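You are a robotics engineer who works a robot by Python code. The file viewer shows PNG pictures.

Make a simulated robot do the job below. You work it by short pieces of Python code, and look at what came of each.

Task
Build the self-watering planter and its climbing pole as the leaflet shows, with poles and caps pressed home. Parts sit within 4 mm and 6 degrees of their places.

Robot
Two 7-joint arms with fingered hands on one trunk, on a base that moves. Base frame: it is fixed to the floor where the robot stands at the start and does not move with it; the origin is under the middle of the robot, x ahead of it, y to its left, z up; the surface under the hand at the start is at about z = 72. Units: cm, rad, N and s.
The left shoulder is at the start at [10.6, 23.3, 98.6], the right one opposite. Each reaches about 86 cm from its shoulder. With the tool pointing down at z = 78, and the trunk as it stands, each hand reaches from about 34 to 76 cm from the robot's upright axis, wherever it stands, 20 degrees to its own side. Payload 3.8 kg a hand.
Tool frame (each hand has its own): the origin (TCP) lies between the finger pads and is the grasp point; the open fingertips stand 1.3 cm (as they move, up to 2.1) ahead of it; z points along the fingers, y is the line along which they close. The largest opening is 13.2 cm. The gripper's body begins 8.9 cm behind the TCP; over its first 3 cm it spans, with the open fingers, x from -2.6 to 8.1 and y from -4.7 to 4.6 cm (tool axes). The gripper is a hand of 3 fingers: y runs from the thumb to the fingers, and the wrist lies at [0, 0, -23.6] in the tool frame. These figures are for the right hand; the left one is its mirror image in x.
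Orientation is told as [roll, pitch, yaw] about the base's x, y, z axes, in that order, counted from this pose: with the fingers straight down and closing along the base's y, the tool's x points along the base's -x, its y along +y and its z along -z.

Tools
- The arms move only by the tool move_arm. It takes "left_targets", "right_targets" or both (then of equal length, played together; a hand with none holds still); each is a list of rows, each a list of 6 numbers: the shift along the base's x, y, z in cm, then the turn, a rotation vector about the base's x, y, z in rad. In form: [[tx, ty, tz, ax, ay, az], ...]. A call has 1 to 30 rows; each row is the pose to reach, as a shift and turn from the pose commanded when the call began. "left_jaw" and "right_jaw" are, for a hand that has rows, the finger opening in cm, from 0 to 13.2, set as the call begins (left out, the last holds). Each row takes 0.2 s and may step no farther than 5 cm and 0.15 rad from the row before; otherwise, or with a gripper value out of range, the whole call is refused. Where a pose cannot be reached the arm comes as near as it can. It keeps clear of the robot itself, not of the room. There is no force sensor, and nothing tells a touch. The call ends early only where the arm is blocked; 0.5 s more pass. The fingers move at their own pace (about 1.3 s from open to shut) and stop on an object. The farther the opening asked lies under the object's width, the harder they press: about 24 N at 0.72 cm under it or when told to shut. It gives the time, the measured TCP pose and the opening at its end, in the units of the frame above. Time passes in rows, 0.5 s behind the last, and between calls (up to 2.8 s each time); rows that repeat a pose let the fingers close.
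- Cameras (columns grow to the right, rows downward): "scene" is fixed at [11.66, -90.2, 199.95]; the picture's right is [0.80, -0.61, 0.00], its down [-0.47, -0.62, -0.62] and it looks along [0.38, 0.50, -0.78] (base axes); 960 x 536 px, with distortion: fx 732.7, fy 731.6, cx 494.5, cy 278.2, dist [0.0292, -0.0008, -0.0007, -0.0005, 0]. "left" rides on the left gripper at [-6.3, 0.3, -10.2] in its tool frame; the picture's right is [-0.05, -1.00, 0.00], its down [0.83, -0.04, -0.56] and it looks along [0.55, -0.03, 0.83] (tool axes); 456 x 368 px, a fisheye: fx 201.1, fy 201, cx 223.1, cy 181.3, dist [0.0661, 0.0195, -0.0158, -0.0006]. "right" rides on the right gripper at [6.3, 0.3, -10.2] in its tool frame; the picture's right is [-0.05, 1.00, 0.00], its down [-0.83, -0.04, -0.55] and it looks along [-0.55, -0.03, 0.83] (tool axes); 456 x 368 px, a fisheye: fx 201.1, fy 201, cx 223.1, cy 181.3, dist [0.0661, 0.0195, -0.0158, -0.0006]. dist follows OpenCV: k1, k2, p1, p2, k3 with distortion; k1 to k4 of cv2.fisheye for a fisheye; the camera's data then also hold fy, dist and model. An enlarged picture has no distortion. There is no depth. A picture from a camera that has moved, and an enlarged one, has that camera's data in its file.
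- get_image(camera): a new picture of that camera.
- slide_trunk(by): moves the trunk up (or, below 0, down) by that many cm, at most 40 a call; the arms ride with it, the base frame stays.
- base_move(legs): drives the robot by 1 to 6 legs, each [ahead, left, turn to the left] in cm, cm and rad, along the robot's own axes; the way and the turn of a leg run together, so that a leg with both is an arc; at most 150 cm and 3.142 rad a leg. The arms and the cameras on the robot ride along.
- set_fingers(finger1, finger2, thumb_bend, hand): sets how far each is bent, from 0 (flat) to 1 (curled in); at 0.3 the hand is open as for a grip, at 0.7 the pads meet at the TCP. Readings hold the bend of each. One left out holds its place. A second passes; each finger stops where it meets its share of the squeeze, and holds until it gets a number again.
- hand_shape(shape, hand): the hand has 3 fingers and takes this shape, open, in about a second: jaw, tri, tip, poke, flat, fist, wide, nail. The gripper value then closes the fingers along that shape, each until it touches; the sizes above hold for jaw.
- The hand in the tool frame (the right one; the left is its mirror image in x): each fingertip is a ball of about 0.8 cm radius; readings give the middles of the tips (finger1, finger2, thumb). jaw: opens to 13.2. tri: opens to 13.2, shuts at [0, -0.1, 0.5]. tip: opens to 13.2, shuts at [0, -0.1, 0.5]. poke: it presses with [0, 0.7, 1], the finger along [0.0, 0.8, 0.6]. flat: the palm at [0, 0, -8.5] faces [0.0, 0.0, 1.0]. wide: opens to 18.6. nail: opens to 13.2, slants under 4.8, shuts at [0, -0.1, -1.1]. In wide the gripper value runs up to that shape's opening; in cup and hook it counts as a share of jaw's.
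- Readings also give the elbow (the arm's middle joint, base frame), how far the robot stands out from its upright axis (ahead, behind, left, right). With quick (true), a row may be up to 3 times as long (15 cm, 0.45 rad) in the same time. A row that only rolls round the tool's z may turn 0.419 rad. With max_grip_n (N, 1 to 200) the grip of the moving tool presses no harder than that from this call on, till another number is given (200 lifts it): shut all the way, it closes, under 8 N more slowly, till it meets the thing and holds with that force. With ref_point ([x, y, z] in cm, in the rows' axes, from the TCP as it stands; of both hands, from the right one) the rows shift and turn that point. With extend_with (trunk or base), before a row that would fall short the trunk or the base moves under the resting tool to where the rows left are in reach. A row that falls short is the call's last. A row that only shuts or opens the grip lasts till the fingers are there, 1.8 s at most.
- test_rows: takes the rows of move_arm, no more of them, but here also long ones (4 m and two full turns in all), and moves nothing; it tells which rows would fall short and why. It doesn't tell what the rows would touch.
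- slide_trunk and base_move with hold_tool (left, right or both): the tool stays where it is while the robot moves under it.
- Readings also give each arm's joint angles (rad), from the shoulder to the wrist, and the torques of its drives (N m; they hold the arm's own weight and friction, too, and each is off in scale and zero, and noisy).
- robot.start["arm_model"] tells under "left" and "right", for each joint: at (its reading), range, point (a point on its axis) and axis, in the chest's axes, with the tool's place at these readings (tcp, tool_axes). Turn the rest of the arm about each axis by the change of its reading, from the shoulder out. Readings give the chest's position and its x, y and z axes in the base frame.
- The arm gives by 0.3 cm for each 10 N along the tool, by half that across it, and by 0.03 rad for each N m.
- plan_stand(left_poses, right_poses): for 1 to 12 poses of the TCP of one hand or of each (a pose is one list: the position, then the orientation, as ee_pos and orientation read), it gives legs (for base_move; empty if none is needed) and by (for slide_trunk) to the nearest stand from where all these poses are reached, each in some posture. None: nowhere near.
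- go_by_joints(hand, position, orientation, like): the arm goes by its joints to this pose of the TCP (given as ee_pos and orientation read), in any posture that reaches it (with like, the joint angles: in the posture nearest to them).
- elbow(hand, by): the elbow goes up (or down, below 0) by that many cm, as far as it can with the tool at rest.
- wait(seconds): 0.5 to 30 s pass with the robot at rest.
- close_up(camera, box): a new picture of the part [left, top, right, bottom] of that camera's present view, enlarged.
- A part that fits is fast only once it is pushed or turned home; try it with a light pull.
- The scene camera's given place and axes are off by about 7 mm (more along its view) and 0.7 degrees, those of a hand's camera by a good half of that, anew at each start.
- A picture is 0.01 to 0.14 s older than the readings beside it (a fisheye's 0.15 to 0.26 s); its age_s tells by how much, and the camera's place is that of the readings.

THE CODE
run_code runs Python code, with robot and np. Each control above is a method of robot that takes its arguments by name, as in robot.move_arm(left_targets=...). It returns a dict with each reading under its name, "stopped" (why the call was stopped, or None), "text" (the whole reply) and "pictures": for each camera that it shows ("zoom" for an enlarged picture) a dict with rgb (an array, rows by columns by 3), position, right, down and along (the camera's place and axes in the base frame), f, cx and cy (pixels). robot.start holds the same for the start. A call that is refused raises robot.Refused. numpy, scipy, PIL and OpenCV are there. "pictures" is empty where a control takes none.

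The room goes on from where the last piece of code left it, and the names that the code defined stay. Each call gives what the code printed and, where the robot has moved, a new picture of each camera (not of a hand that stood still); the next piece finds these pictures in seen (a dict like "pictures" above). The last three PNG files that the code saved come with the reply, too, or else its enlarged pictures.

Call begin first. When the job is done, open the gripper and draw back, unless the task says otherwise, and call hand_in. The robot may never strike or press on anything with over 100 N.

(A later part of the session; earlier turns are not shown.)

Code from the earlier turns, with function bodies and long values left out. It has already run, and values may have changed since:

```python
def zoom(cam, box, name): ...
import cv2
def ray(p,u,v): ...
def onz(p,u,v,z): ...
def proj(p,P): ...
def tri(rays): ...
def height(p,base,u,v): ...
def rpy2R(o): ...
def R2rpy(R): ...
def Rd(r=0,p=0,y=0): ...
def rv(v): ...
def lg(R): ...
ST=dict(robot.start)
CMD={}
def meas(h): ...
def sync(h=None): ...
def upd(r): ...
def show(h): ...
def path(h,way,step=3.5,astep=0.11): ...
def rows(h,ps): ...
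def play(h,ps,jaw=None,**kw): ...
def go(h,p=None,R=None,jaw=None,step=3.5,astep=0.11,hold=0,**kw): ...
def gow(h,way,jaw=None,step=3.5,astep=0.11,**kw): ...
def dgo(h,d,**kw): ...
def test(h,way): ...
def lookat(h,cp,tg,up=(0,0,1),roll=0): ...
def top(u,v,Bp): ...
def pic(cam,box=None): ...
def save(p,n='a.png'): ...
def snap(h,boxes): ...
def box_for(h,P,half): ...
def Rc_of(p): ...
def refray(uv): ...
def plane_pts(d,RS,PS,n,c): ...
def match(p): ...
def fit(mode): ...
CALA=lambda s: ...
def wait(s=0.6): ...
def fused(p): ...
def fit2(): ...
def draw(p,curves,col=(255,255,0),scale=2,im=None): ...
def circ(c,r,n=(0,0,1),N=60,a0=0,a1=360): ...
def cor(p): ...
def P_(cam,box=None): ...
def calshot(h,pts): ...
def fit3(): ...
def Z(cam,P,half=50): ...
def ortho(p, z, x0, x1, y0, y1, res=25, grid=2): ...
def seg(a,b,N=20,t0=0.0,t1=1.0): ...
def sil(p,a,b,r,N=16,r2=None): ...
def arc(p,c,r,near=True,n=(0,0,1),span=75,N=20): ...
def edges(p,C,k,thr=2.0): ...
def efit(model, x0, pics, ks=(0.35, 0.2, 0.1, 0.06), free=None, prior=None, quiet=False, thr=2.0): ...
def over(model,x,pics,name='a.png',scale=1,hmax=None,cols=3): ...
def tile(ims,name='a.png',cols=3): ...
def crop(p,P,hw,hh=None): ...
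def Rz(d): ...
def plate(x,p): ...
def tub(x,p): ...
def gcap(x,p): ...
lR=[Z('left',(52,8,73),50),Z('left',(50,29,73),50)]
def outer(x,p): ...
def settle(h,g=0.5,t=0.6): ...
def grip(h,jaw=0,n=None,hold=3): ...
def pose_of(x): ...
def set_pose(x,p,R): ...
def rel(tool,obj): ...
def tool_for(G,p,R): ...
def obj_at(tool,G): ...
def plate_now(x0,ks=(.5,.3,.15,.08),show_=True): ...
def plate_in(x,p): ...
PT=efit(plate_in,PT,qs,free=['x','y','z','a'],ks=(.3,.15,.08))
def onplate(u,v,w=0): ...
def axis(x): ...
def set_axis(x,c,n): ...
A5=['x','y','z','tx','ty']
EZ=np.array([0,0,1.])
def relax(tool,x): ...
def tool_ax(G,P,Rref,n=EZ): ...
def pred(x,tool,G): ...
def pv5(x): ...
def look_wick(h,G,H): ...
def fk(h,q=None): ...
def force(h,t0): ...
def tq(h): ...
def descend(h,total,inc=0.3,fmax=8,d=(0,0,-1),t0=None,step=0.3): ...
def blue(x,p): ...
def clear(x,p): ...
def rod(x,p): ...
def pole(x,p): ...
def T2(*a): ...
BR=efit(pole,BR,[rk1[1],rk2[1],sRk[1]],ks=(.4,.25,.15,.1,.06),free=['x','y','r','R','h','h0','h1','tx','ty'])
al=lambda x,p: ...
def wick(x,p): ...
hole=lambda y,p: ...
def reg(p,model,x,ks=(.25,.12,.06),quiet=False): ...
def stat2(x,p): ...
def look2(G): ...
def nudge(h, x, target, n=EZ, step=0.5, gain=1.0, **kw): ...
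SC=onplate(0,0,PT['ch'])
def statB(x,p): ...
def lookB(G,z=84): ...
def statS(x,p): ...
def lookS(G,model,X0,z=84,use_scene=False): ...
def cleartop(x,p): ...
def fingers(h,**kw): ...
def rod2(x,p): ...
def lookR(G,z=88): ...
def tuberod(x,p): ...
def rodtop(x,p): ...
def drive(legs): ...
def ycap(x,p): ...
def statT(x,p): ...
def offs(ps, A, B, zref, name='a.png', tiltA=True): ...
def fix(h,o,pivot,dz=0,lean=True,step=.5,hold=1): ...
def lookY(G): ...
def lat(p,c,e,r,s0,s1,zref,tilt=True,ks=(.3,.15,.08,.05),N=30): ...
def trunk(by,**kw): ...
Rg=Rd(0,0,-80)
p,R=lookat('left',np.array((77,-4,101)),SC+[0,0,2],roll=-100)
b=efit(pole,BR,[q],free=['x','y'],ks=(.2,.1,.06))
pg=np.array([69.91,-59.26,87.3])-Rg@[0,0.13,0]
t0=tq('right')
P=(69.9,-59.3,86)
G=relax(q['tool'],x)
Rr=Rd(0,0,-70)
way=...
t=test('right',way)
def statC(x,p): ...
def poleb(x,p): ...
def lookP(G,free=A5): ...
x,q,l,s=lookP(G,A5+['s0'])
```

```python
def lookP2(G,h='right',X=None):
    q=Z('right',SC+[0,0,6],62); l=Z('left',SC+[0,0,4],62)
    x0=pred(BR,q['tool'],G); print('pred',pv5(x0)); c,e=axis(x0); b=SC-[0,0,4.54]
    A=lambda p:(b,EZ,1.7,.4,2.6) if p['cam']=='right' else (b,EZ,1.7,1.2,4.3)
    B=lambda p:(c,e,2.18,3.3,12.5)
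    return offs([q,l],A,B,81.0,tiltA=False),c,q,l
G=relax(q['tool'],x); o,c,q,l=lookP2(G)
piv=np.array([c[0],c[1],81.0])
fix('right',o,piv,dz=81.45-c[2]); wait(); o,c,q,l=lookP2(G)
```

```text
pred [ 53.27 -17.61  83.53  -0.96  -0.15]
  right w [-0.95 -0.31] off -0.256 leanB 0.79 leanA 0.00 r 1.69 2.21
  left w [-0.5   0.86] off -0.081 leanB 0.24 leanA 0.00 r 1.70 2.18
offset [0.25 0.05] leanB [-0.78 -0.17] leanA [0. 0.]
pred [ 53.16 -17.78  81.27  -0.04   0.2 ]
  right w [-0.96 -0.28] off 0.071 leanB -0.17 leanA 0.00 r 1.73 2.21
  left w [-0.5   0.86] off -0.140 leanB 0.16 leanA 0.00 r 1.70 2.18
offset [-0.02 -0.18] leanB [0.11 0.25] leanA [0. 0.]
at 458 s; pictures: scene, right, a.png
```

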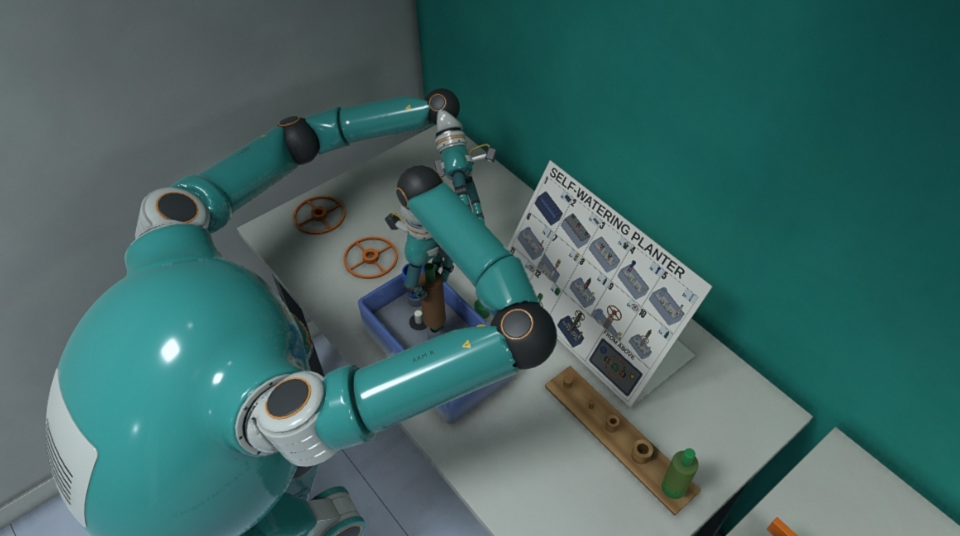

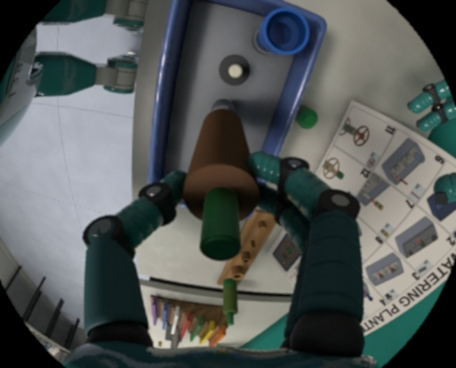

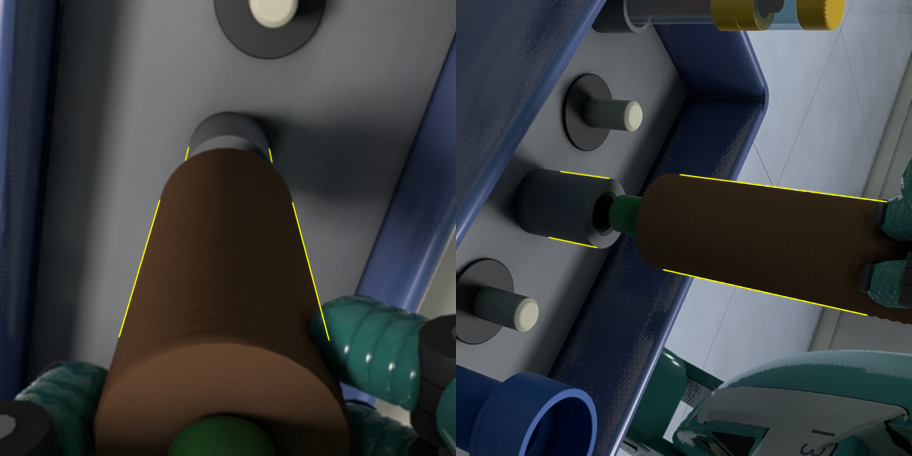

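```python
dgo('right',(0.02,0.15,-0.05),hold=1); wait(); o,c,q,l=lookP2(G)
if np.linalg.norm(o[0])>0.06: dgo('right',(-0.7*o[0][0],-0.7*o[0][1],-0.05),hold=1)
t0=tq('right'); hit=descend('right',3.3,0.3,7,t0=t0); wait()
l=Z('left',SC+[0,0,2],38); x=efit(poleb,pred(BR,P_('right')['tool'],G),[l],free=['z'],ks=(.3,.2,.1)); print(pv5(pred(BR,P_('right')['tool'],G))); tile([l])
```

```text
pred [ 53.21 -17.66  81.13  -0.02   0.26]
  right w [-0.96 -0.26] off -0.030 leanB -0.18 leanA 0.00 r 1.72 2.21
  left w [-0.5   0.86] off -0.049 leanB 0.14 leanA 0.00 r 1.70 2.18
offset [ 0.04 -0.03] leanB [0.13 0.23] leanA [0. 0.]
  0.30 pos [ 53.25 -17.51  95.12] err [ 0.29  0.03 -0.13] F [ 0.2 -0.4  1.7] gap 3.47
  0.60 pos [ 53.15 -17.43  94.8 ] err [ 0.19  0.11 -0.15] F [ 0.8 -0.4  0.9] gap 3.47
  0.90 pos [ 53.15 -17.56  94.52] err [ 0.19 -0.02 -0.13] F [ 0.3 -0.1  1.4] gap 3.47
  1.20 pos [ 53.16 -17.59  94.16] err [ 0.2  -0.05 -0.19] F [ 0.3 -0.   1. ] gap 3.47
  1.50 pos [ 53.11 -17.56  93.96] err [ 0.15 -0.02 -0.09] F [ 0.  -0.4  1.6] gap 3.47
  1.80 pos [ 53.2  -17.59  93.57] err [ 0.24 -0.05 -0.18] F [ 0.5 -0.2  0.2] gap 3.47
  2.10 pos [ 53.07 -17.52  93.38] err [ 0.11  0.02 -0.07] F [ 0.8 -0.4  1.9] gap 3.47
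  2.40 pos [ 53.07 -17.5   93.16] err [0.11 0.04 0.01] F [0.5 0.  1.3] gap 3.47
  2.70 pos [ 53.15 -17.54  92.77] err [ 0.19  0.   -0.08] F [-0.1 -0.   1.6] gap 3.47
  3.00 pos [ 53.14 -17.54  92.53] err [ 0.18  0.   -0.02] F [ 0.9 -0.3  1.1] gap 3.47
  3.30 pos [ 53.08 -17.51  92.37] err [0.12 0.03 0.12] F [ 2.1 -0.2  6. ] gap 3.48
{'z': 78.052} n 63 med 0.019 in 0.92
[ 53.2  -17.57  78.13  -0.19   0.24]
at 465 s; pictures: scene, right, a.png
```

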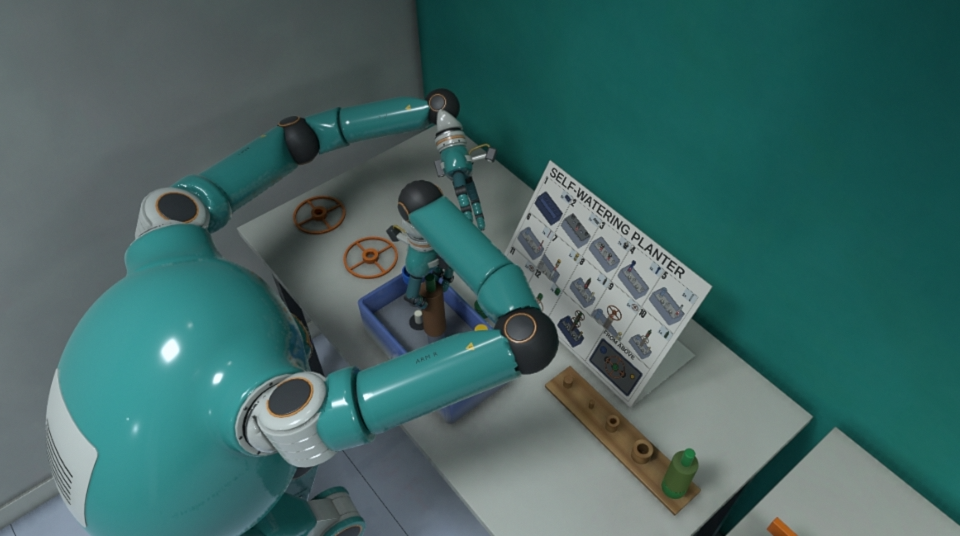

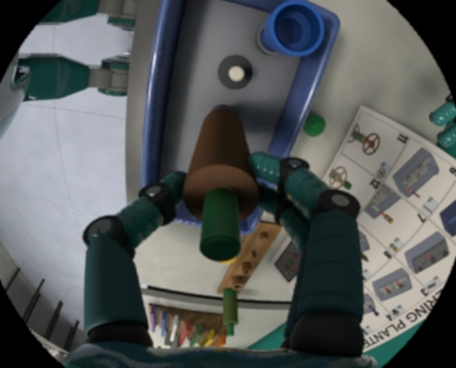

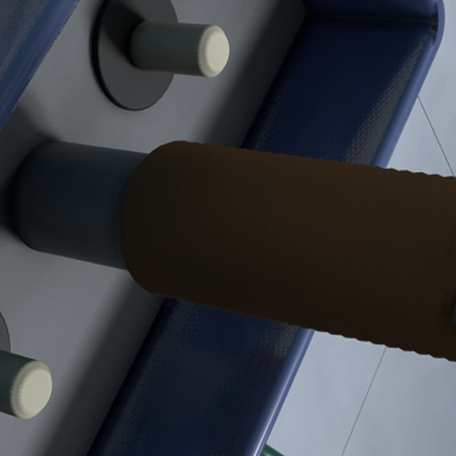

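```python
hit=descend('right',1.4,0.2,27,t0=t0); wait()
l1=Z('left',SC+[0,0,0],42); efit(poleb,pred(BR,P_('right')['tool'],G),[l1],free=['z'],ks=(.3,.2,.1)); efit(statC,PT,[l1],free=['z'],ks=(.3,.2,.1))
p,R=meas('right'); e=p-CMD['right'][0]; print(e)
dgo('right',(0,0,e[2]),step=.3,hold=1); wait(); la=Z('left',SC+[0,0,0],42); t1=tq('right')
descend('right',0.5,0.25,8,d=(0,0,1),t0=t1); wait()
l2=Z('left',SC+[0,0,0],42)
sockb=lambda x,p:[arc(p,(x['x'],x['y'],x['z']),1.7,True)]
for l in (la,l2):
    efit(poleb,pred(BR,P_('right')['tool'],G),[l],free=['z'],ks=(.6,.3,.1)); efit(sockb,PT,[l],free=['z'],ks=(.5,.2,.1))
tile([la,l2,cv2.absdiff(la['rgb'],l2['rgb'])*3])
```

```text
0.20 pos [ 53.09 -17.5   92.34] err [0.13 0.04 0.29] F [ 0.9 -1.1 10.2] gap 3.54
  0.40 pos [ 53.19 -17.59  92.3 ] err [ 0.23 -0.05  0.45] F [-0.1 -2.2 17.7] gap 3.49
  0.60 pos [ 53.19 -17.59  92.29] err [ 0.23 -0.05  0.64] F [ 0.3 -2.2 18.5] gap 3.51
  0.80 pos [ 53.12 -17.5   92.22] err [0.16 0.04 0.77] F [ 0.6 -4.8 27.6] gap 3.53
{'z': 78.152} n 58 med 0.012 in 0.98
{'z': 76.091} n 57 med 0.071 in 0.28
[0.13 0.03 0.75]
  0.25 pos [ 53.12 -17.43  92.3 ] err [ 0.16  0.11 -0.15] F [ 0.6  1.  -5.8] gap 3.6
  0.50 pos [ 53.15 -17.56  92.44] err [ 0.19 -0.02 -0.26] F [  1.4   1.9 -11. ] gap 3.59
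{'z': 78.119} n 51 med 0.084 in 0.20
{'z': 76.292} n 12 med 0.024 in 0.75
{'z': 78.385} n 45 med 0.084 in 0.18
{'z': 76.384} n 11 med 0.034 in 0.55
at 471 s; pictures: scene, a.png
```

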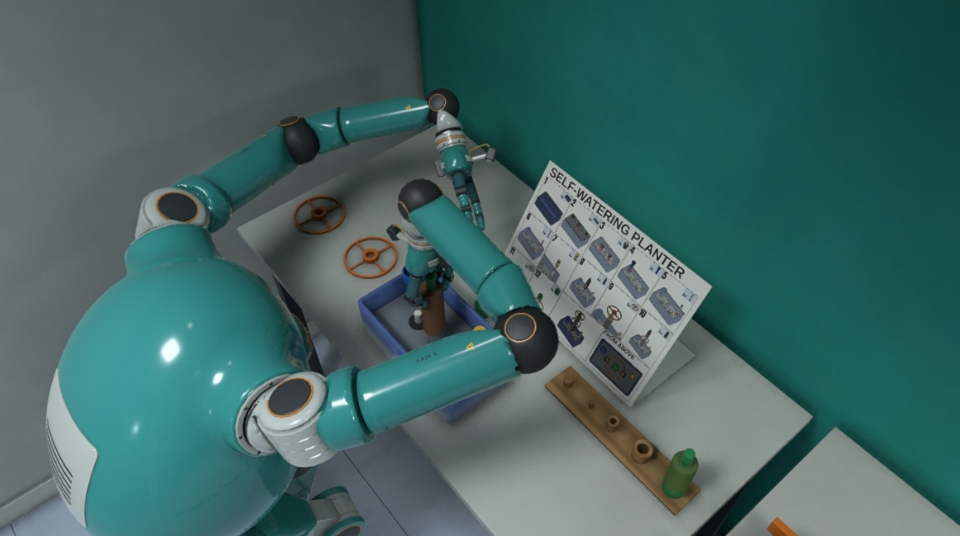

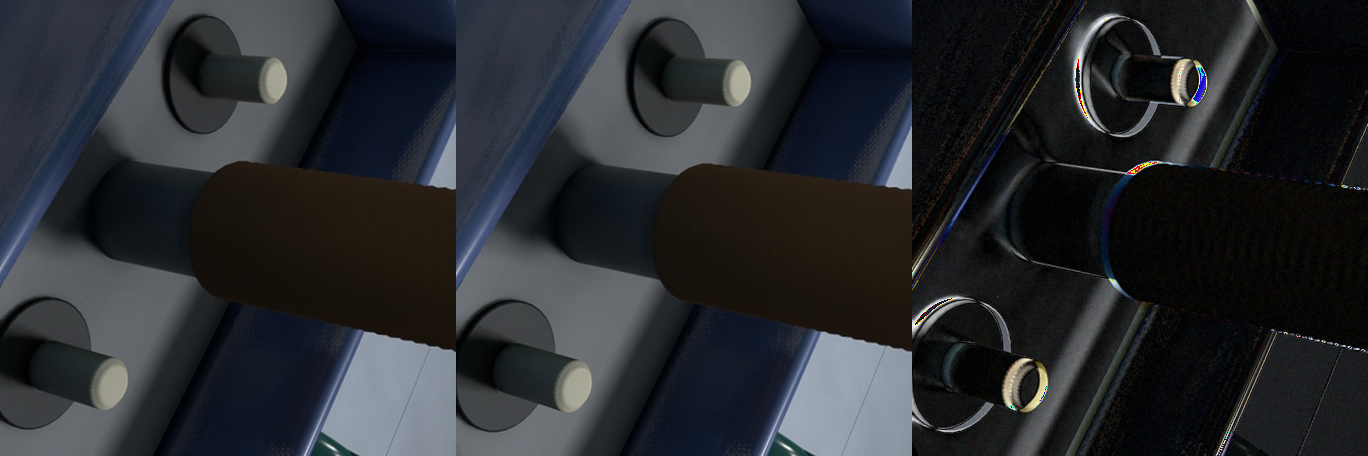

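```python
descend('right',1.0,0.25,6,t0=t1)
dgo('right',(0,0,0.2),step=.3)
go('right',jaw=7,hold=3); dgo('right',(0,0,9),step=1.2); settle('right')
q=Z('right',SC+[0,0,13],70); l=Z('left',SC+[0,0,10],75)
PB=efit(pole,dict(BR,x=SC[0],y=SC[1],z=78.1,tx=0,ty=0),[q,l],free=A5,ks=(.3,.2,.1,.06)); c_,e_=axis(PB); print('body top',c_+e_*PB['h1'],'peg top',c_+e_*PB['h'])
im=[draw(p,pole(PB,p),scale=1) for p in (q,l)]
go('right',(52,-45,106),Rd(0,-10,0))
go('left',(60,12,92),Rd(0,-10,0)); settle('left'); print(ST['left_elbow'],ST['stands out'])
r1=Z('left',(52,8,72.5),60); s1=Z('scene',(52,8,72.5),45); s2=Z('scene',(50,29,72.5),45)
tile(im+[r1],'a.png'); save(s1,'b.png')
```

```text
0.25 pos [ 53.06 -17.48  92.38] err [ 0.1   0.06 -0.07] F [ 1.1  1.2 -6.6] gap 3.59
  0.50 pos [ 53.1  -17.5   92.32] err [0.14 0.04 0.12] F [ 0.7  1.3 -2.1] gap 3.61
  0.75 pos [ 53.09 -17.49  92.29] err [0.13 0.05 0.34] F [0.8 0.8 2.8] gap 3.61
  1.00 pos [ 53.09 -17.49  92.27] err [0.13 0.05 0.57] F [0.8 0.3 8.2] gap 3.61
settle right [ 53.06 -17.53 100.8 ] [ -0.14   0.19 -70.05] err [ 0.1   0.01 -0.1 ] [-0.22  0.15  0.03] gap 6.89
{'x': 53.114, 'y': -17.507, 'z': 78.093, 'tx': 0.129, 'ty': -0.065} n 303 med 0.020 in 0.71
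body top [ 53.15 -17.52  93.48] peg top [ 53.16 -17.53  97.07]
settle left [60.04 12.08 91.98] [-0.1  -9.84 -0.01] err [ 0.04  0.08 -0.02] [-0.1   0.16 -0.03] gap 8.67
[40.01, 37.29, 111.7] [54.4, 28.0, 55.6, 60.1]
at 484 s; pictures: scene, right, left, a.png, b.png
```

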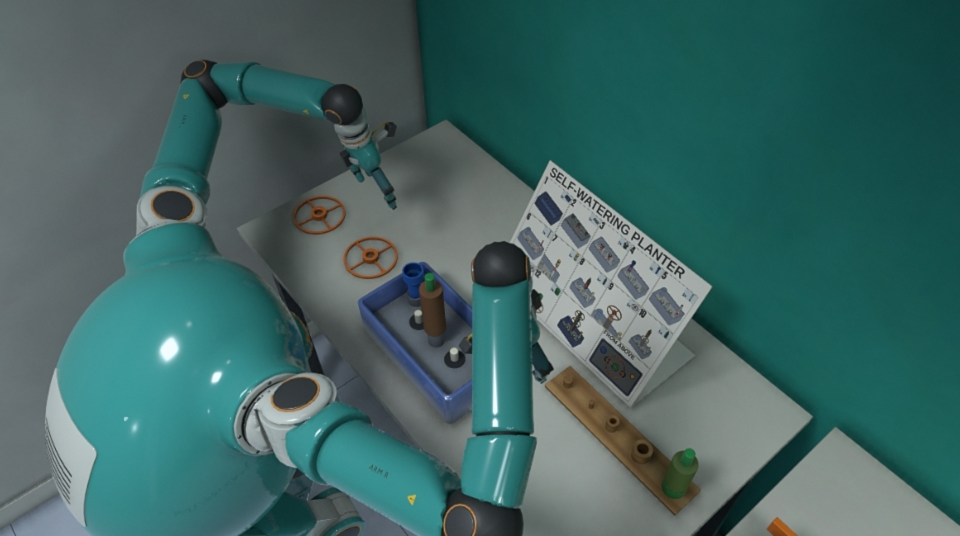

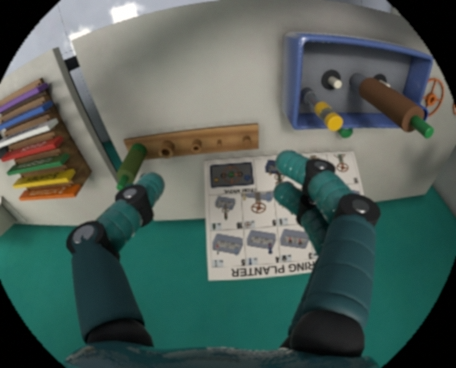

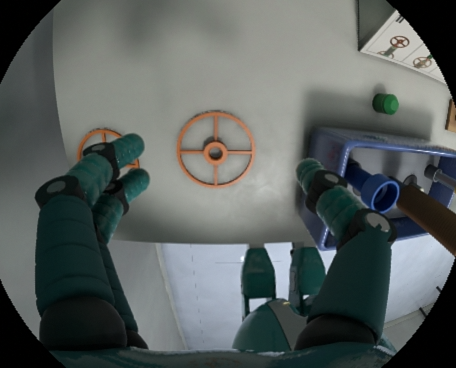

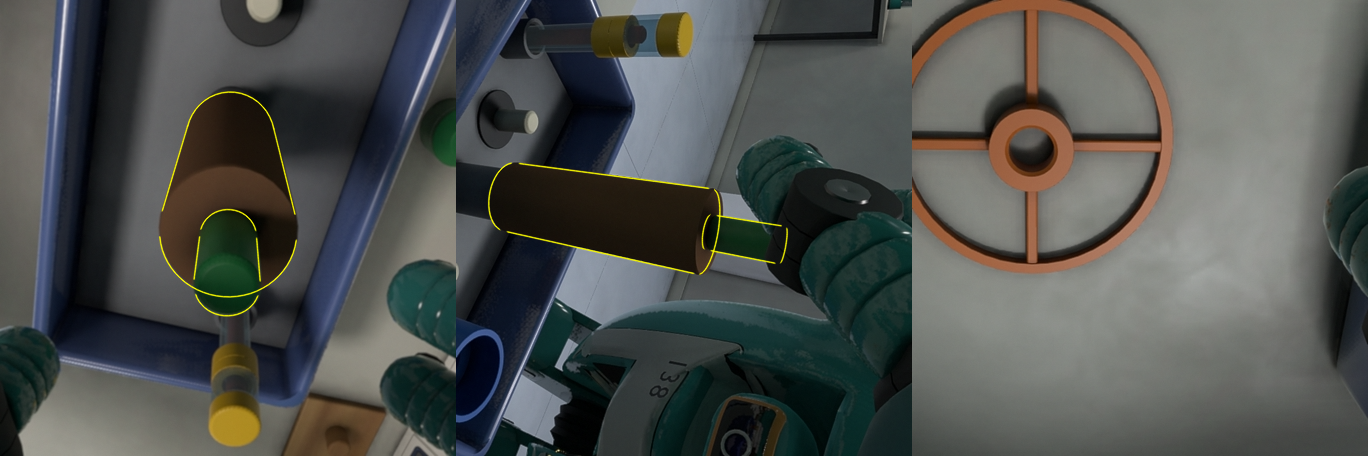

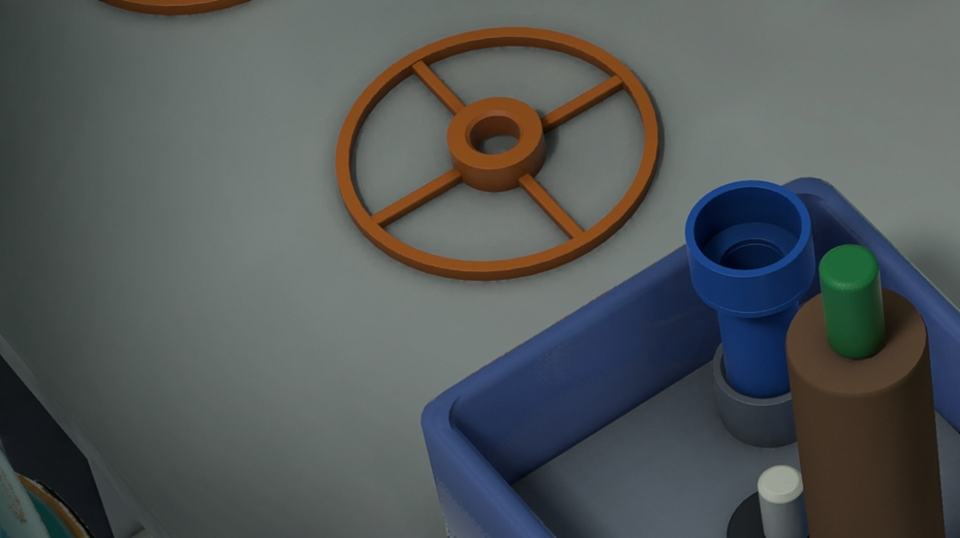

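```python
def ring(x,p,part='all'):
    c,e=axis(x); u=np.array([np.cos(np.radians(x['a'])),np.sin(np.radians(x['a'])),0]); u-=e*(u@e); u/=np.linalg.norm(u); w=np.cross(e,u)
    Cs=[arc(p,c+e*x['rh'],x['Ro'],False,e,span=85,N=50),arc(p,c+e*x['rh'],x['Ri'],True,e,span=85,N=50),arc(p,c+e*x['r0'],x['Ro'],True,e,span=60,N=40),arc(p,c+e*x['r0'],x['Ri'],False,e,span=60,N=40),
        circ(c+e*x['hh'],x['hr'],e,50),circ(c+e*x['hh'],x['hc'],e,40)]
    for d,n in ((u,w),(w,-u),(-u,-w),(-w,u)):
        for s in (1,-1):
            far=(p['position']-c)@(n*s)<0
            z=x['sh'] if far else x['s0']
            Cs.append(seg(c+d*2.3+n*s*x['sw']+e*z,c+d*5.2+n*s*x['sw']+e*z,14))
    return Cs
print(onz(s1,497,132,73.3),onz(r1,1031-912,151,73.3))
p_=onz(r1,1031-912,151,73.3)
r1=Z('left',p_,55)
RG=dict(x=p_[0],y=p_[1],z=72.05,a=2,Ro=6.0,Ri=5.5,rh=.5,r0=0,hh=1.3,hr=1.75,hc=1.1,sh=.45,s0=.05,sw=.2,tx=0,ty=0)
RG=efit(ring,RG,[r1,s1,lR[0]],free=[k for k in RG if k not in('z','tx','ty')],ks=(.25,.15,.1,.06))
tile([draw(p,ring(RG,p),scale=1) for p in (r1,crop(s1,p_,228),lR[0])]+[crop(s2,(50.5,29,72.5),228)],cols=4)
```

```text
[55.72 12.79 73.3 ] [55.72 12.72 73.3 ]
{'x': 55.734, 'y': 12.752, 'a': 2.211, 'Ro': 6.094, 'Ri': 5.595, 'rh': 0.464, 'r0': -0.09, 'hh': 1.21, 'hr': 1.799, 'hc': 0.962, 'sh': 0.462, 's0': -0.004, 'sw': 0.208} n 959 med 0.020 in 0.78
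at 484 s; pictures: a.png
```

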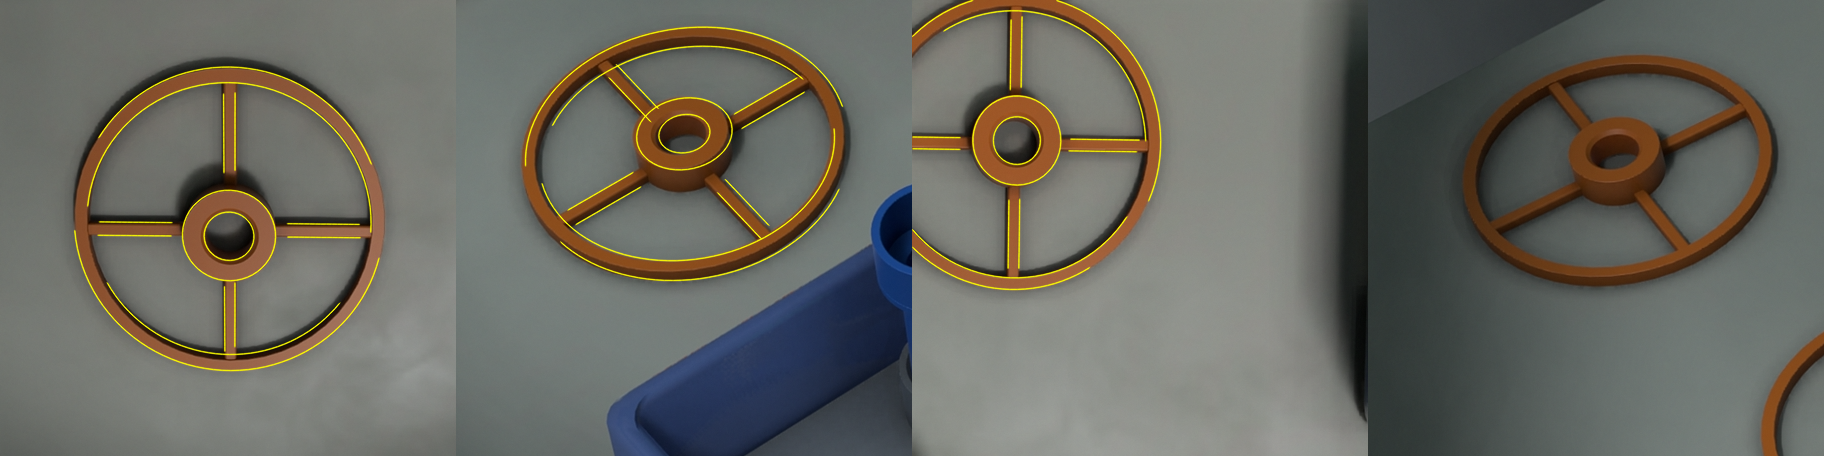

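```python
Rg=Rd(0,0,33); pg=np.array([RG['x'],RG['y'],73.4])-Rg@[0.6,0,0]
t=test('left',[(pg+[0,0,8],Rg),(pg,Rg),(pg+[0,0,26],Rg),(SC+[0,0,20],Rg),(SC+[0,0,13.5],Rg)]); print(t[:300]); assert 'every row' in t
go('left',pg+[0,0,8],Rg,jaw=13.2,max_grip_n=10); settle('left'); print(ST['left_elbow'])
fingers('left',finger2=0.545,thumb_bend=0.545)
go('left',pg+[0,0,2.5],Rg,step=1.2); c=settle('left'); print(ST['left_elbow'])
q=Z('left',(RG['x'],RG['y'],72.6),80); b=efit(ring,RG,[q],free=['x','y','z','a'],ks=(.2,.1,.06))
pg=np.array([(RG['x']+b['x'])/2,(RG['y']+b['y'])/2,73.4])-Rg@[0.6,0,0]
go('left',pg+[0,0,0.7],Rg,step=.6,hold=1); t0=tq('left')
hit=descend('left',1.0,0.15,2.5,t0=t0); wait()
q=Z('left',(RG['x'],RG['y'],72.6),90); s=Z('scene',(RG['x'],RG['y'],73),45); print(q['tool'][0],ST['left_fingertips'])
tile([q,draw(crop(s,(RG['x'],RG['y'],73),170,114),[])])
```

```text
every row is in reach
left fingertips at the last pose, as now bent (base frame): [[51.3, -12.5, 94.0], [49.2, -13.8, 94.0], [56.1, -22.1, 94.1]]
settle left [56.13 12.97 81.49] [ 0.08  0.04 32.95] err [-0.1  -0.11  0.09] [ 0.05  0.08 -0.05] gap 13.2
[39.9, 37.86, 108.09]
tips [[-1.23, 7.43, 0.55], [1.17, 5.54, 1.05], [-0.03, -6.73, 0.67]] [0.3, 0.4, 0.31] 12.64
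settle left [56.15 13.12 75.92] [ 0.09  0.07 32.92] err [-0.09  0.04  0.02] [ 0.03  0.11 -0.08] gap 11.21
[40.33, 37.73, 105.33]
{'x': 55.62, 'y': 12.683, 'z': 71.901, 'a': 4.159} n 213 med 0.020 in 0.84
  0.15 pos [56.17 13.07 73.86] err [-0.01  0.03 -0.09] F [ 0.5 -0.1  1.2] gap 9.57
  0.30 pos [56.28 12.99 73.78] err [ 0.1  -0.05 -0.02] F [ 0.  -0.3  0.4] gap 9.53
  0.45 pos [56.21 13.14 73.68] err [0.03 0.1  0.03] F [0.2 0.1 1.1] gap 9.53
  0.60 pos [56.31 13.11 73.54] err [0.13 0.07 0.04] F [-0.3  0.2  2.9] gap 9.53
[56.4  13.03 73.46] [[-1.23, 7.43, 0.55], [1.16, 3.35, 0.49], [0.07, -3.59, 0.33]]
at 494 s; pictures: scene, left, a.png
```

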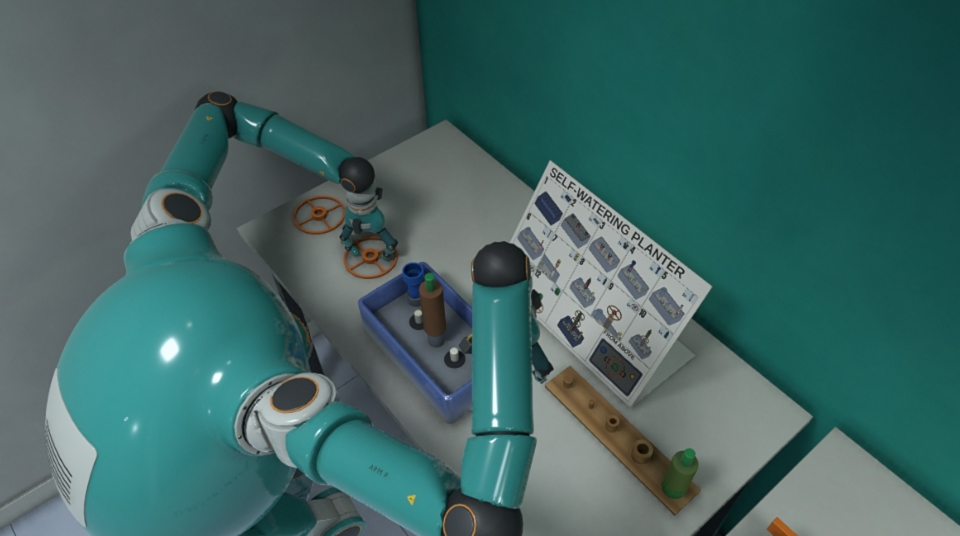

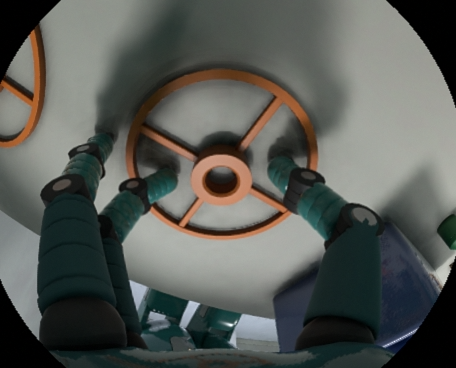

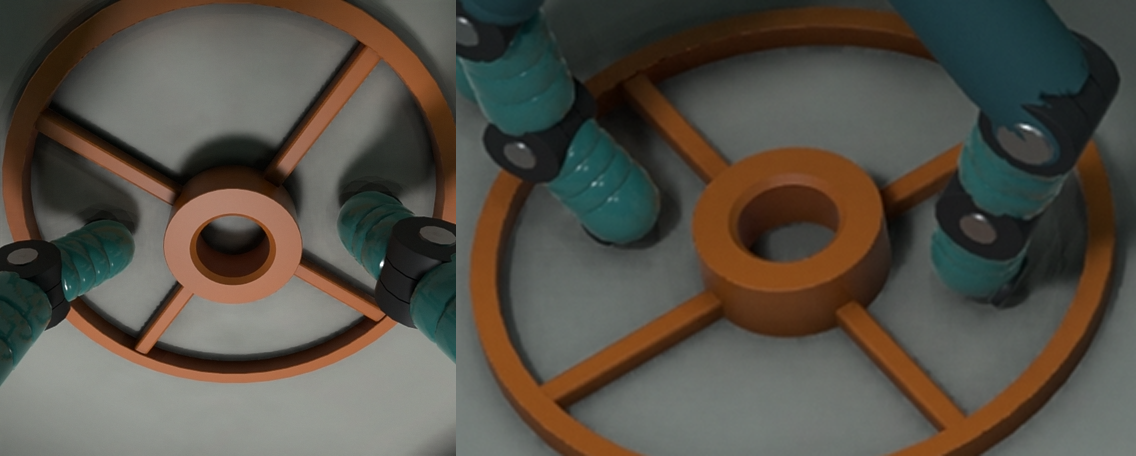

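```python
b=efit(ring,RG,[q],free=['x','y','z','a'],ks=(.2,.1,.06)); print('ring in tool',relax(q['tool'],b))
Rg=Rd(2,0,33)
go('left',CMD['left'][0]+[0,0,0.25],Rg,hold=1); dgo('left',(0,0,-.1),hold=1); t0=tq('left')
hit=descend('left',0.8,0.1,3.5,t0=t0)
dgo('left',(0,0,0.12),hold=1)
fingers('left',finger2=0.66,thumb_bend=0.66); wait(1.5); print(ST['left_fingertips'],ST['left_bend'],meas('left')[0])
dgo('left',(0,0,1.5),step=.3); c=settle('left',g=0)
P=(RG['x'],RG['y'],74)
q=Z('left',P,95); s=Z('scene',P,45)
x=efit(ring,dict(RG,z=73.5),[q,s],free=A5+['a'],ks=(.4,.2,.1,.06)); print(ST['left_fingertips'])
tile([draw(q,ring(x,q),scale=1),draw(crop(s,P,200,114),[])])
```

```text
{'x': 55.779, 'y': 12.663, 'z': 72.191, 'a': 2.167} n 304 med 0.014 in 0.89
ring in tool (array([0.72, 0.03, 1.27]), array([ 0.,  0., -1.]))
  0.10 pos [56.24 12.94 73.6 ] err [ 0.06 -0.1   0.05] F [ 0.6  0.  -1.4] gap 9.52
  0.20 pos [56.19 12.95 73.58] err [ 0.01 -0.09  0.13] F [ 1.5 -1.   0.5] gap 9.41
  0.30 pos [56.21 12.98 73.6 ] err [ 0.03 -0.06  0.25] F [-0.1  1.3  3.1] gap 9.69
  0.40 pos [56.3  12.98 73.42] err [ 0.12 -0.06  0.17] F [ 1.  -1.3  3. ] gap 8.78
  0.50 pos [56.27 13.11 73.51] err [0.09 0.07 0.36] F [-0.2  1.5  8.1] gap 9.96
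tips [[-1.23, 7.43, 0.55], [1.17, 3.13, 0.57], [-0.05, -3.11, 0.47]] [0.3, 0.56, 0.58] 9.09
[[-1.23, 7.43, 0.55], [1.17, 3.13, 0.57], [0.01, -3.2, 0.47]] [0.3, 0.56, 0.58] [56.24 12.98 73.57]
settle left [56.35 13.08 74.76] [ 1.72  0.04 32.95] err [ 0.17  0.04 -0.01] [-0.25 -0.12 -0.05] gap 9.01
{'x': 55.702, 'y': 12.758, 'z': 73.126, 'tx': 1.487, 'ty': -1.22, 'a': 4.24} n 304 med 0.026 in 0.63
[[-1.23, 7.43, 0.55], [1.17, 3.13, 0.57], [0.07, -3.1, 0.43]]
at 505 s; pictures: scene, left, a.png
```

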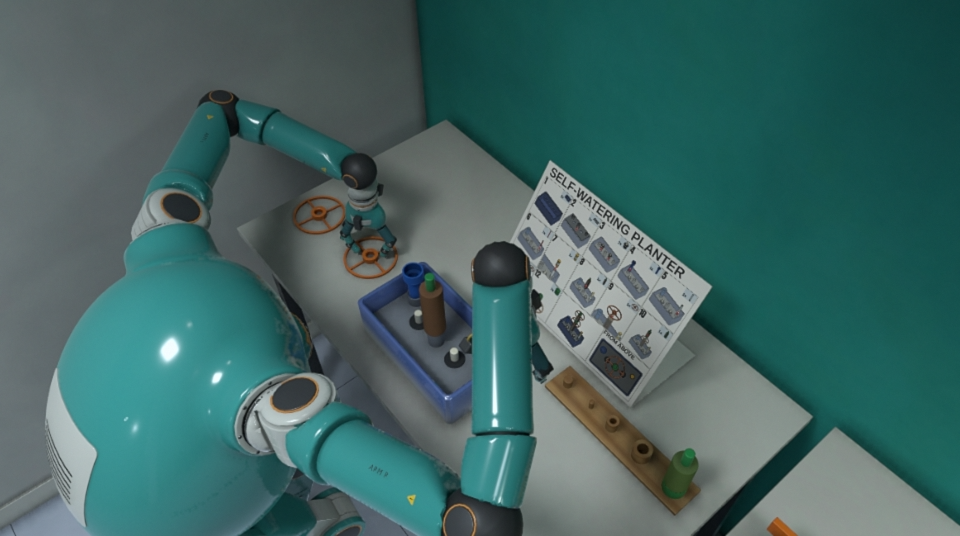

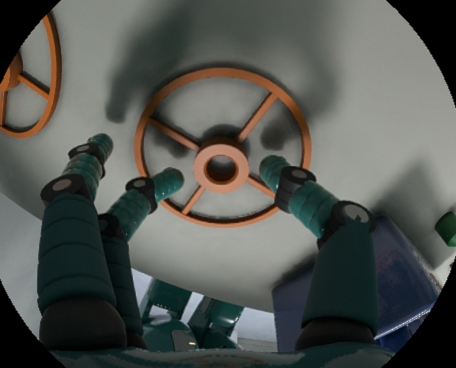

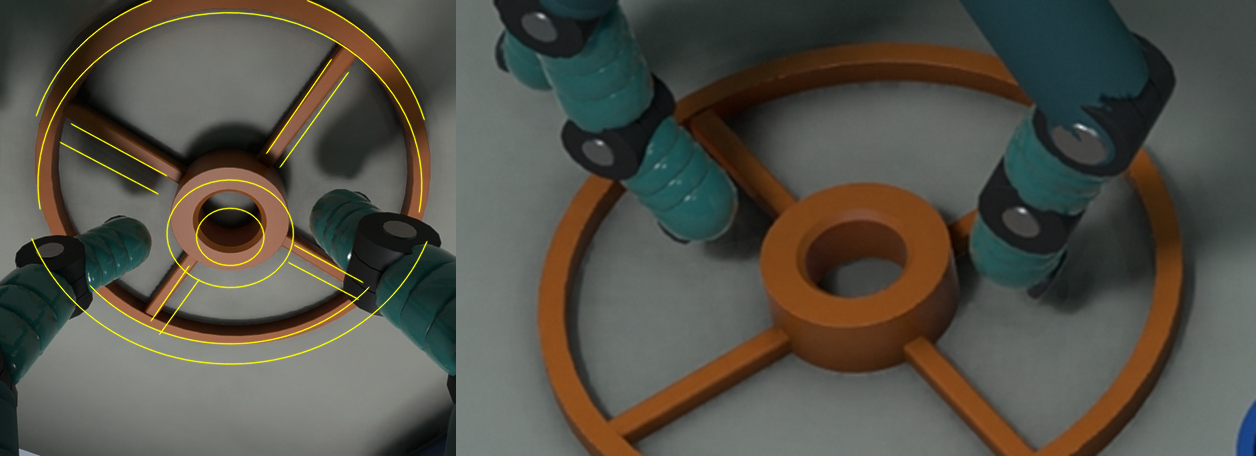

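```python
fingers('left',finger2=0.545,thumb_bend=0.545); wait(1)
p0=CMD['left'][0].copy(); p0[2]=73.9
go('left',p0+[-0.04,0,0],step=.5,hold=1); t0=tq('left'); descend('left',0.36,0.18,2.5,t0=t0)
fingers('left',finger2=0.68,thumb_bend=0.68); wait(1.5); print(ST['left_fingertips'],ST['left_bend'],meas('left')[0],force('left',t0))
q=Z('left',(RG['x'],RG['y'],73),60); s=Z('scene',P,45)
tile([q,draw(crop(s,P,200,114),[])])
```

```text
tips [[-1.23, 7.43, 0.55], [1.23, 3.34, 0.5], [0.02, -3.45, 0.39]] [0.3, 0.54, 0.54] 9.48
  0.18 pos [56.23 13.13 73.68] err [ 0.09  0.09 -0.04] F [ 0.1 -0.3 -1.2] gap 9.48
  0.36 pos [56.3  13.07 73.54] err [0.16 0.03 0.  ] F [-0.  -0.3 -0.9] gap 9.48
tips [[-1.23, 7.43, 0.55], [1.22, 2.01, 0.71], [-0.02, -2.72, 0.66]] [0.3, 0.62, 0.62] 8.68
[[-1.23, 7.43, 0.55], [1.22, 2.01, 0.71], [0.06, -2.79, 0.6]] [0.3, 0.62, 0.62] [56.26 12.97 73.68] [ 0.79 -0.27  0.92]
at 511 s; pictures: scene, left, a.png
```

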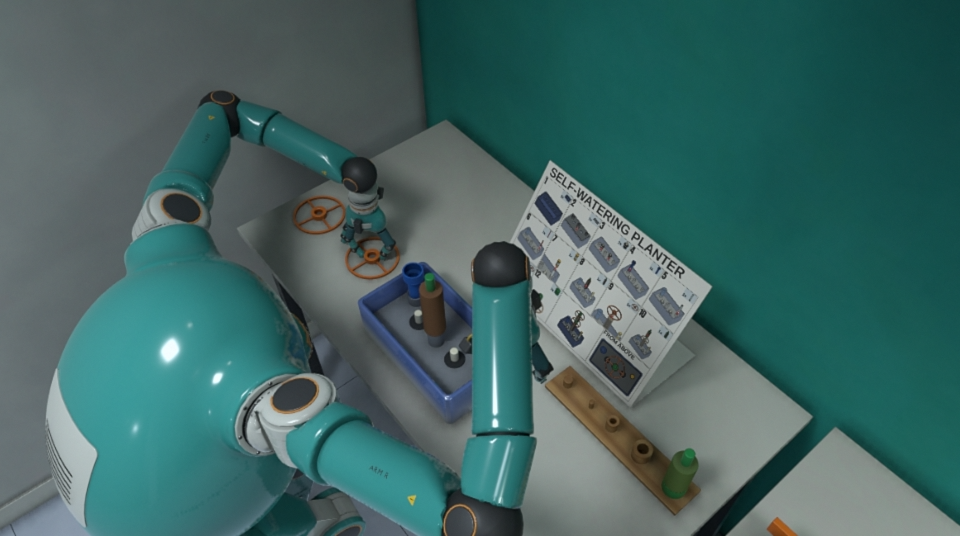

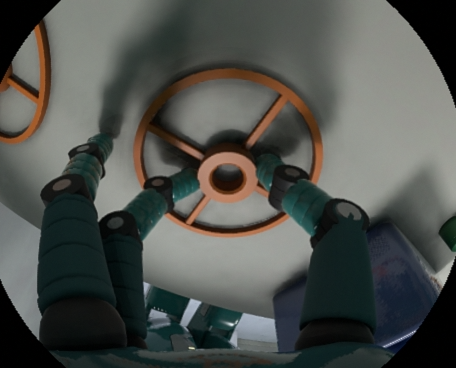

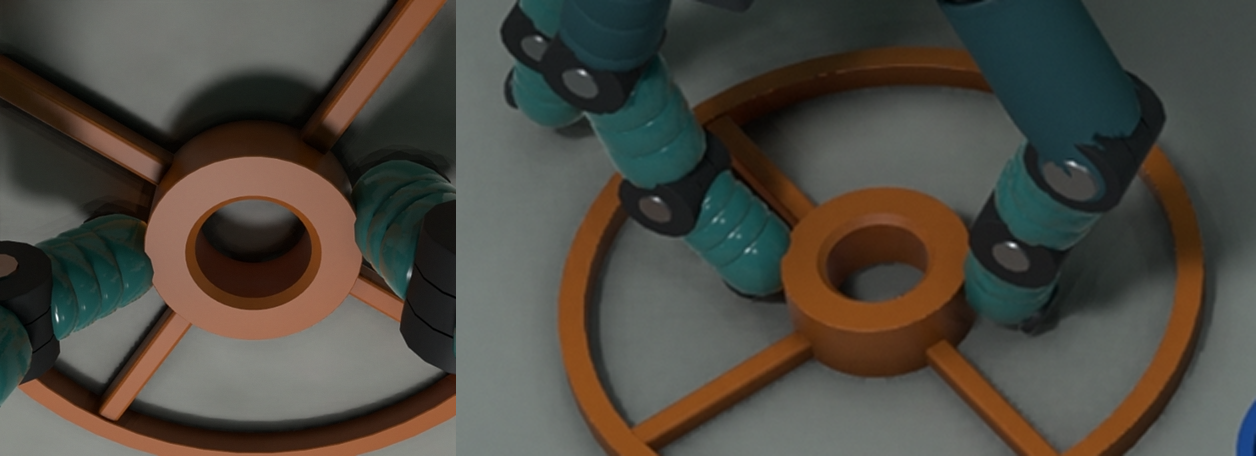

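```python
dgo('left',(0,0,2.0),step=.3); c=settle('left',g=0,t=1.5)
P=(RG['x'],RG['y'],74)
q=Z('left',P,105); s=Z('scene',P,45)
x=efit(ring,dict(RG,x=55.95,y=12.35,z=74.0),[q,s],free=A5+['a'],ks=(.5,.3,.2,.1,.06)); print(ST['left_fingertips'])
tile([draw(q,ring(x,q),scale=1),draw(crop(s,P,200,114),ring(x,s))])
```

```text
settle left [56.18 13.18 75.46] [ 1.78  0.07 32.88] err [ 0.04  0.13 -0.08] [-0.22 -0.06 -0.12] gap 8.78
{'x': 55.716, 'y': 12.499, 'z': 73.887, 'tx': 0.913, 'ty': -1.143, 'a': 3.495} n 588 med 0.017 in 0.77
[[-1.23, 7.43, 0.55], [1.19, 1.96, 0.76], [-0.01, -2.81, 0.71]]
at 515 s; pictures: scene, left, a.png
```

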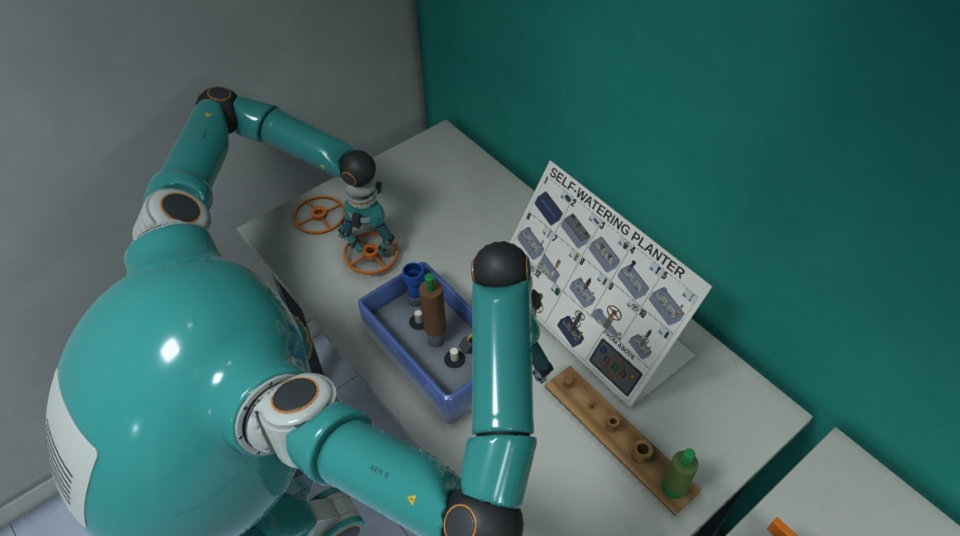

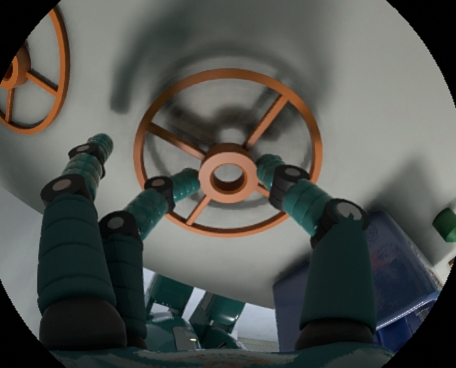

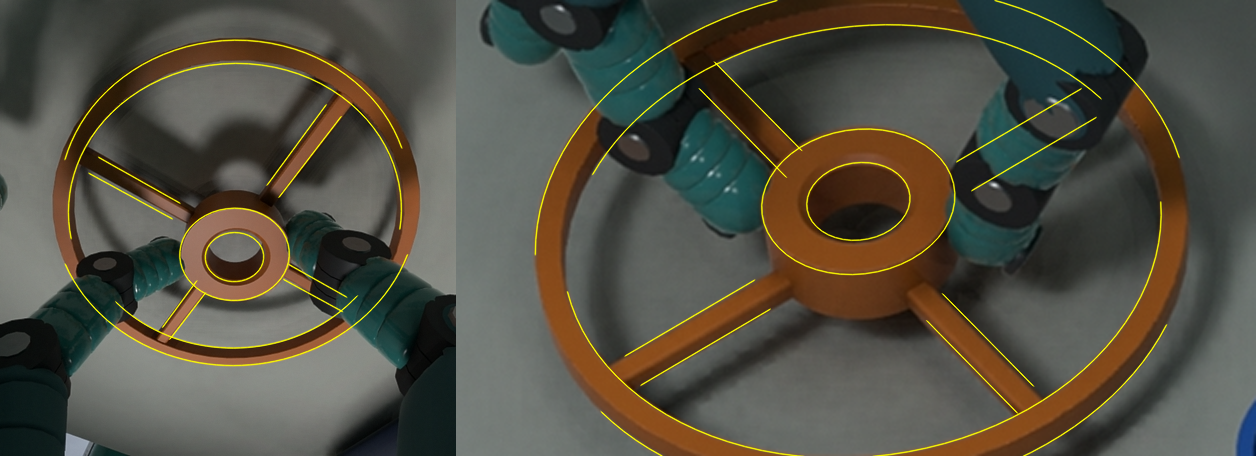

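```python
def ring_pose(x):
    c,e=axis(x); u=np.array([np.cos(np.radians(x['a'])),np.sin(np.radians(x['a'])),0]); u-=e*(u@e); u/=np.linalg.norm(u); return c,np.stack([u,np.cross(e,u),e],1)
def ring_set(x,c,R):
    x=set_axis(x,c,R[:,2]); x['a']=np.degrees(np.arctan2(R[1,0],R[0,0])); return x
G=rel(q['tool'],ring_pose(x)); print(G[0])
c_,e_=axis(PB); PEG=c_+e_*PB['h']; SEAT=c_+e_*PB['h1']
p,R=lookat('right',np.array((59,-46,106)),PEG+[0,0,-1],roll=180); t=test('right',[(p,R)]); print(p,np.degrees(R2rpy(R)),t[:100]); assert 'every row' in t
go('right',p,R,jaw=11); settle('right')
way=[tool_for(G,(55.7,12,90),Rz(3)),tool_for(G,(55,5,100),Rz(3)),tool_for(G,PEG+[0,0,3],Rz(2.5)),tool_for(G,PEG+[0,0,1.2],Rz(2.5))]; t=test('left',way); print(t[:100]); assert 'every row' in t
gow('left',way[:3],step=1.8); settle('left'); go('left',*way[3],step=.8); settle('left'); show('left')
def peg(x,p):
    c,e=axis(x); return sil(p,c+e*(x['h1']+.3),c+e*(x['h']-.3),x['r'])+[arc(p,c+e*x['h1'],x['r'],True,e),arc(p,c+e*(x['h1']-.1),x['R'],True,e,span=60)]+sil(p,c+e*(x['h1']-6),c+e*(x['h1']-.3),x['R'],30)
def lookRing(G,POLE,PEG):
    q=Z('left',PEG,100); l=Z('right',PEG,55)
    x0=ring_set(RG,*obj_at(q['tool'],G)); print('pred',pv5(x0),x0['a'])
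    x=efit(ring,x0,[q],free=A5+['a'],ks=(.4,.2,.1,.06))
    x2=efit(ring,x,[l],free=['x','y','z'],ks=(.3,.2,.1,.06),prior=dict(x=.05,y=.05,z=.05))
    c,e=axis(POLE); cr,er=axis(x)
    o=offs([q,l],lambda p:(c,e,POLE['R'],POLE['h1']-9,POLE['h1']-(4 if p['cam']=='left' else .3)),(cr,er,1.8,.55,1.15),PEG[2],tiltA=False)
    tile([draw(p,ring(x,p)+peg(POLE,p),scale=1) for p in (q,l)],'b.png'); return x,q,l,o
x,q,l,o=lookRing(G,PB,PEG); print(PEG)
```

```text
[ 0.76 -0.37  1.57]
[ 56.75 -34.86 101.73] [ -2.28 -37.36 105.34] every row is in reach
right fingertips at the last pose, as now bent (base frame): [[53.0, -36.4, 10
settle right [ 56.78 -34.6  101.74] [ -2.33 -37.53 105.3 ] err [0.03 0.26 0.02] [ 0.17  0.01 -0.07] gap 10.97
every row is in reach
left fingertips at the last pose, as now bent (base frame): [[50.7, -9.9, 99.2
settle left [ 53.7  -16.88 101.56] [ 0.05 -0.18 31.86] err [ 0.09 -0.05 -0.08] [-0.18 -0.24 -0.02] gap 8.78
settle left [ 53.69 -16.82  99.86] [ 0.41 -0.06 31.94] err [0.07 0.   0.02] [0.06 0.06 0.06] gap 8.78
left pos [ 53.66 -16.85  99.92] rpy [ 0.4  -0.06 31.97] err [ 0.01 -0.03  0.07] [0.02 0.02 0.06] gap 8.78 q [2.32, 0.637, -1.218, 1.672, -1.229, 1.71, 0.576]
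pred [ 53.23 -17.52  98.29   0.05  -0.06] 2.5626434413323804
{'x': 53.328, 'y': -17.515, 'z': 98.307, 'tx': 0.486, 'ty': -0.169, 'a': 2.0} n 318 med 0.014 in 0.89
{'x': 53.207, 'y': -17.57, 'z': 98.312} n 321 med 0.038 in 0.53
  left w [-0.59  0.81] off 0.018 leanB 1.24 leanA -0.13 r 2.23 1.80
  right w [0.98 0.2 ] off 0.070 leanB -0.81 leanA 0.11 r 2.17 1.80
offset [0.06 0.07] leanB [-0.99  0.81] leanA [ 0.13 -0.06]
[ 53.16 -17.53  97.07]
at 528 s; pictures: scene, right, left, a.png, b.png
```

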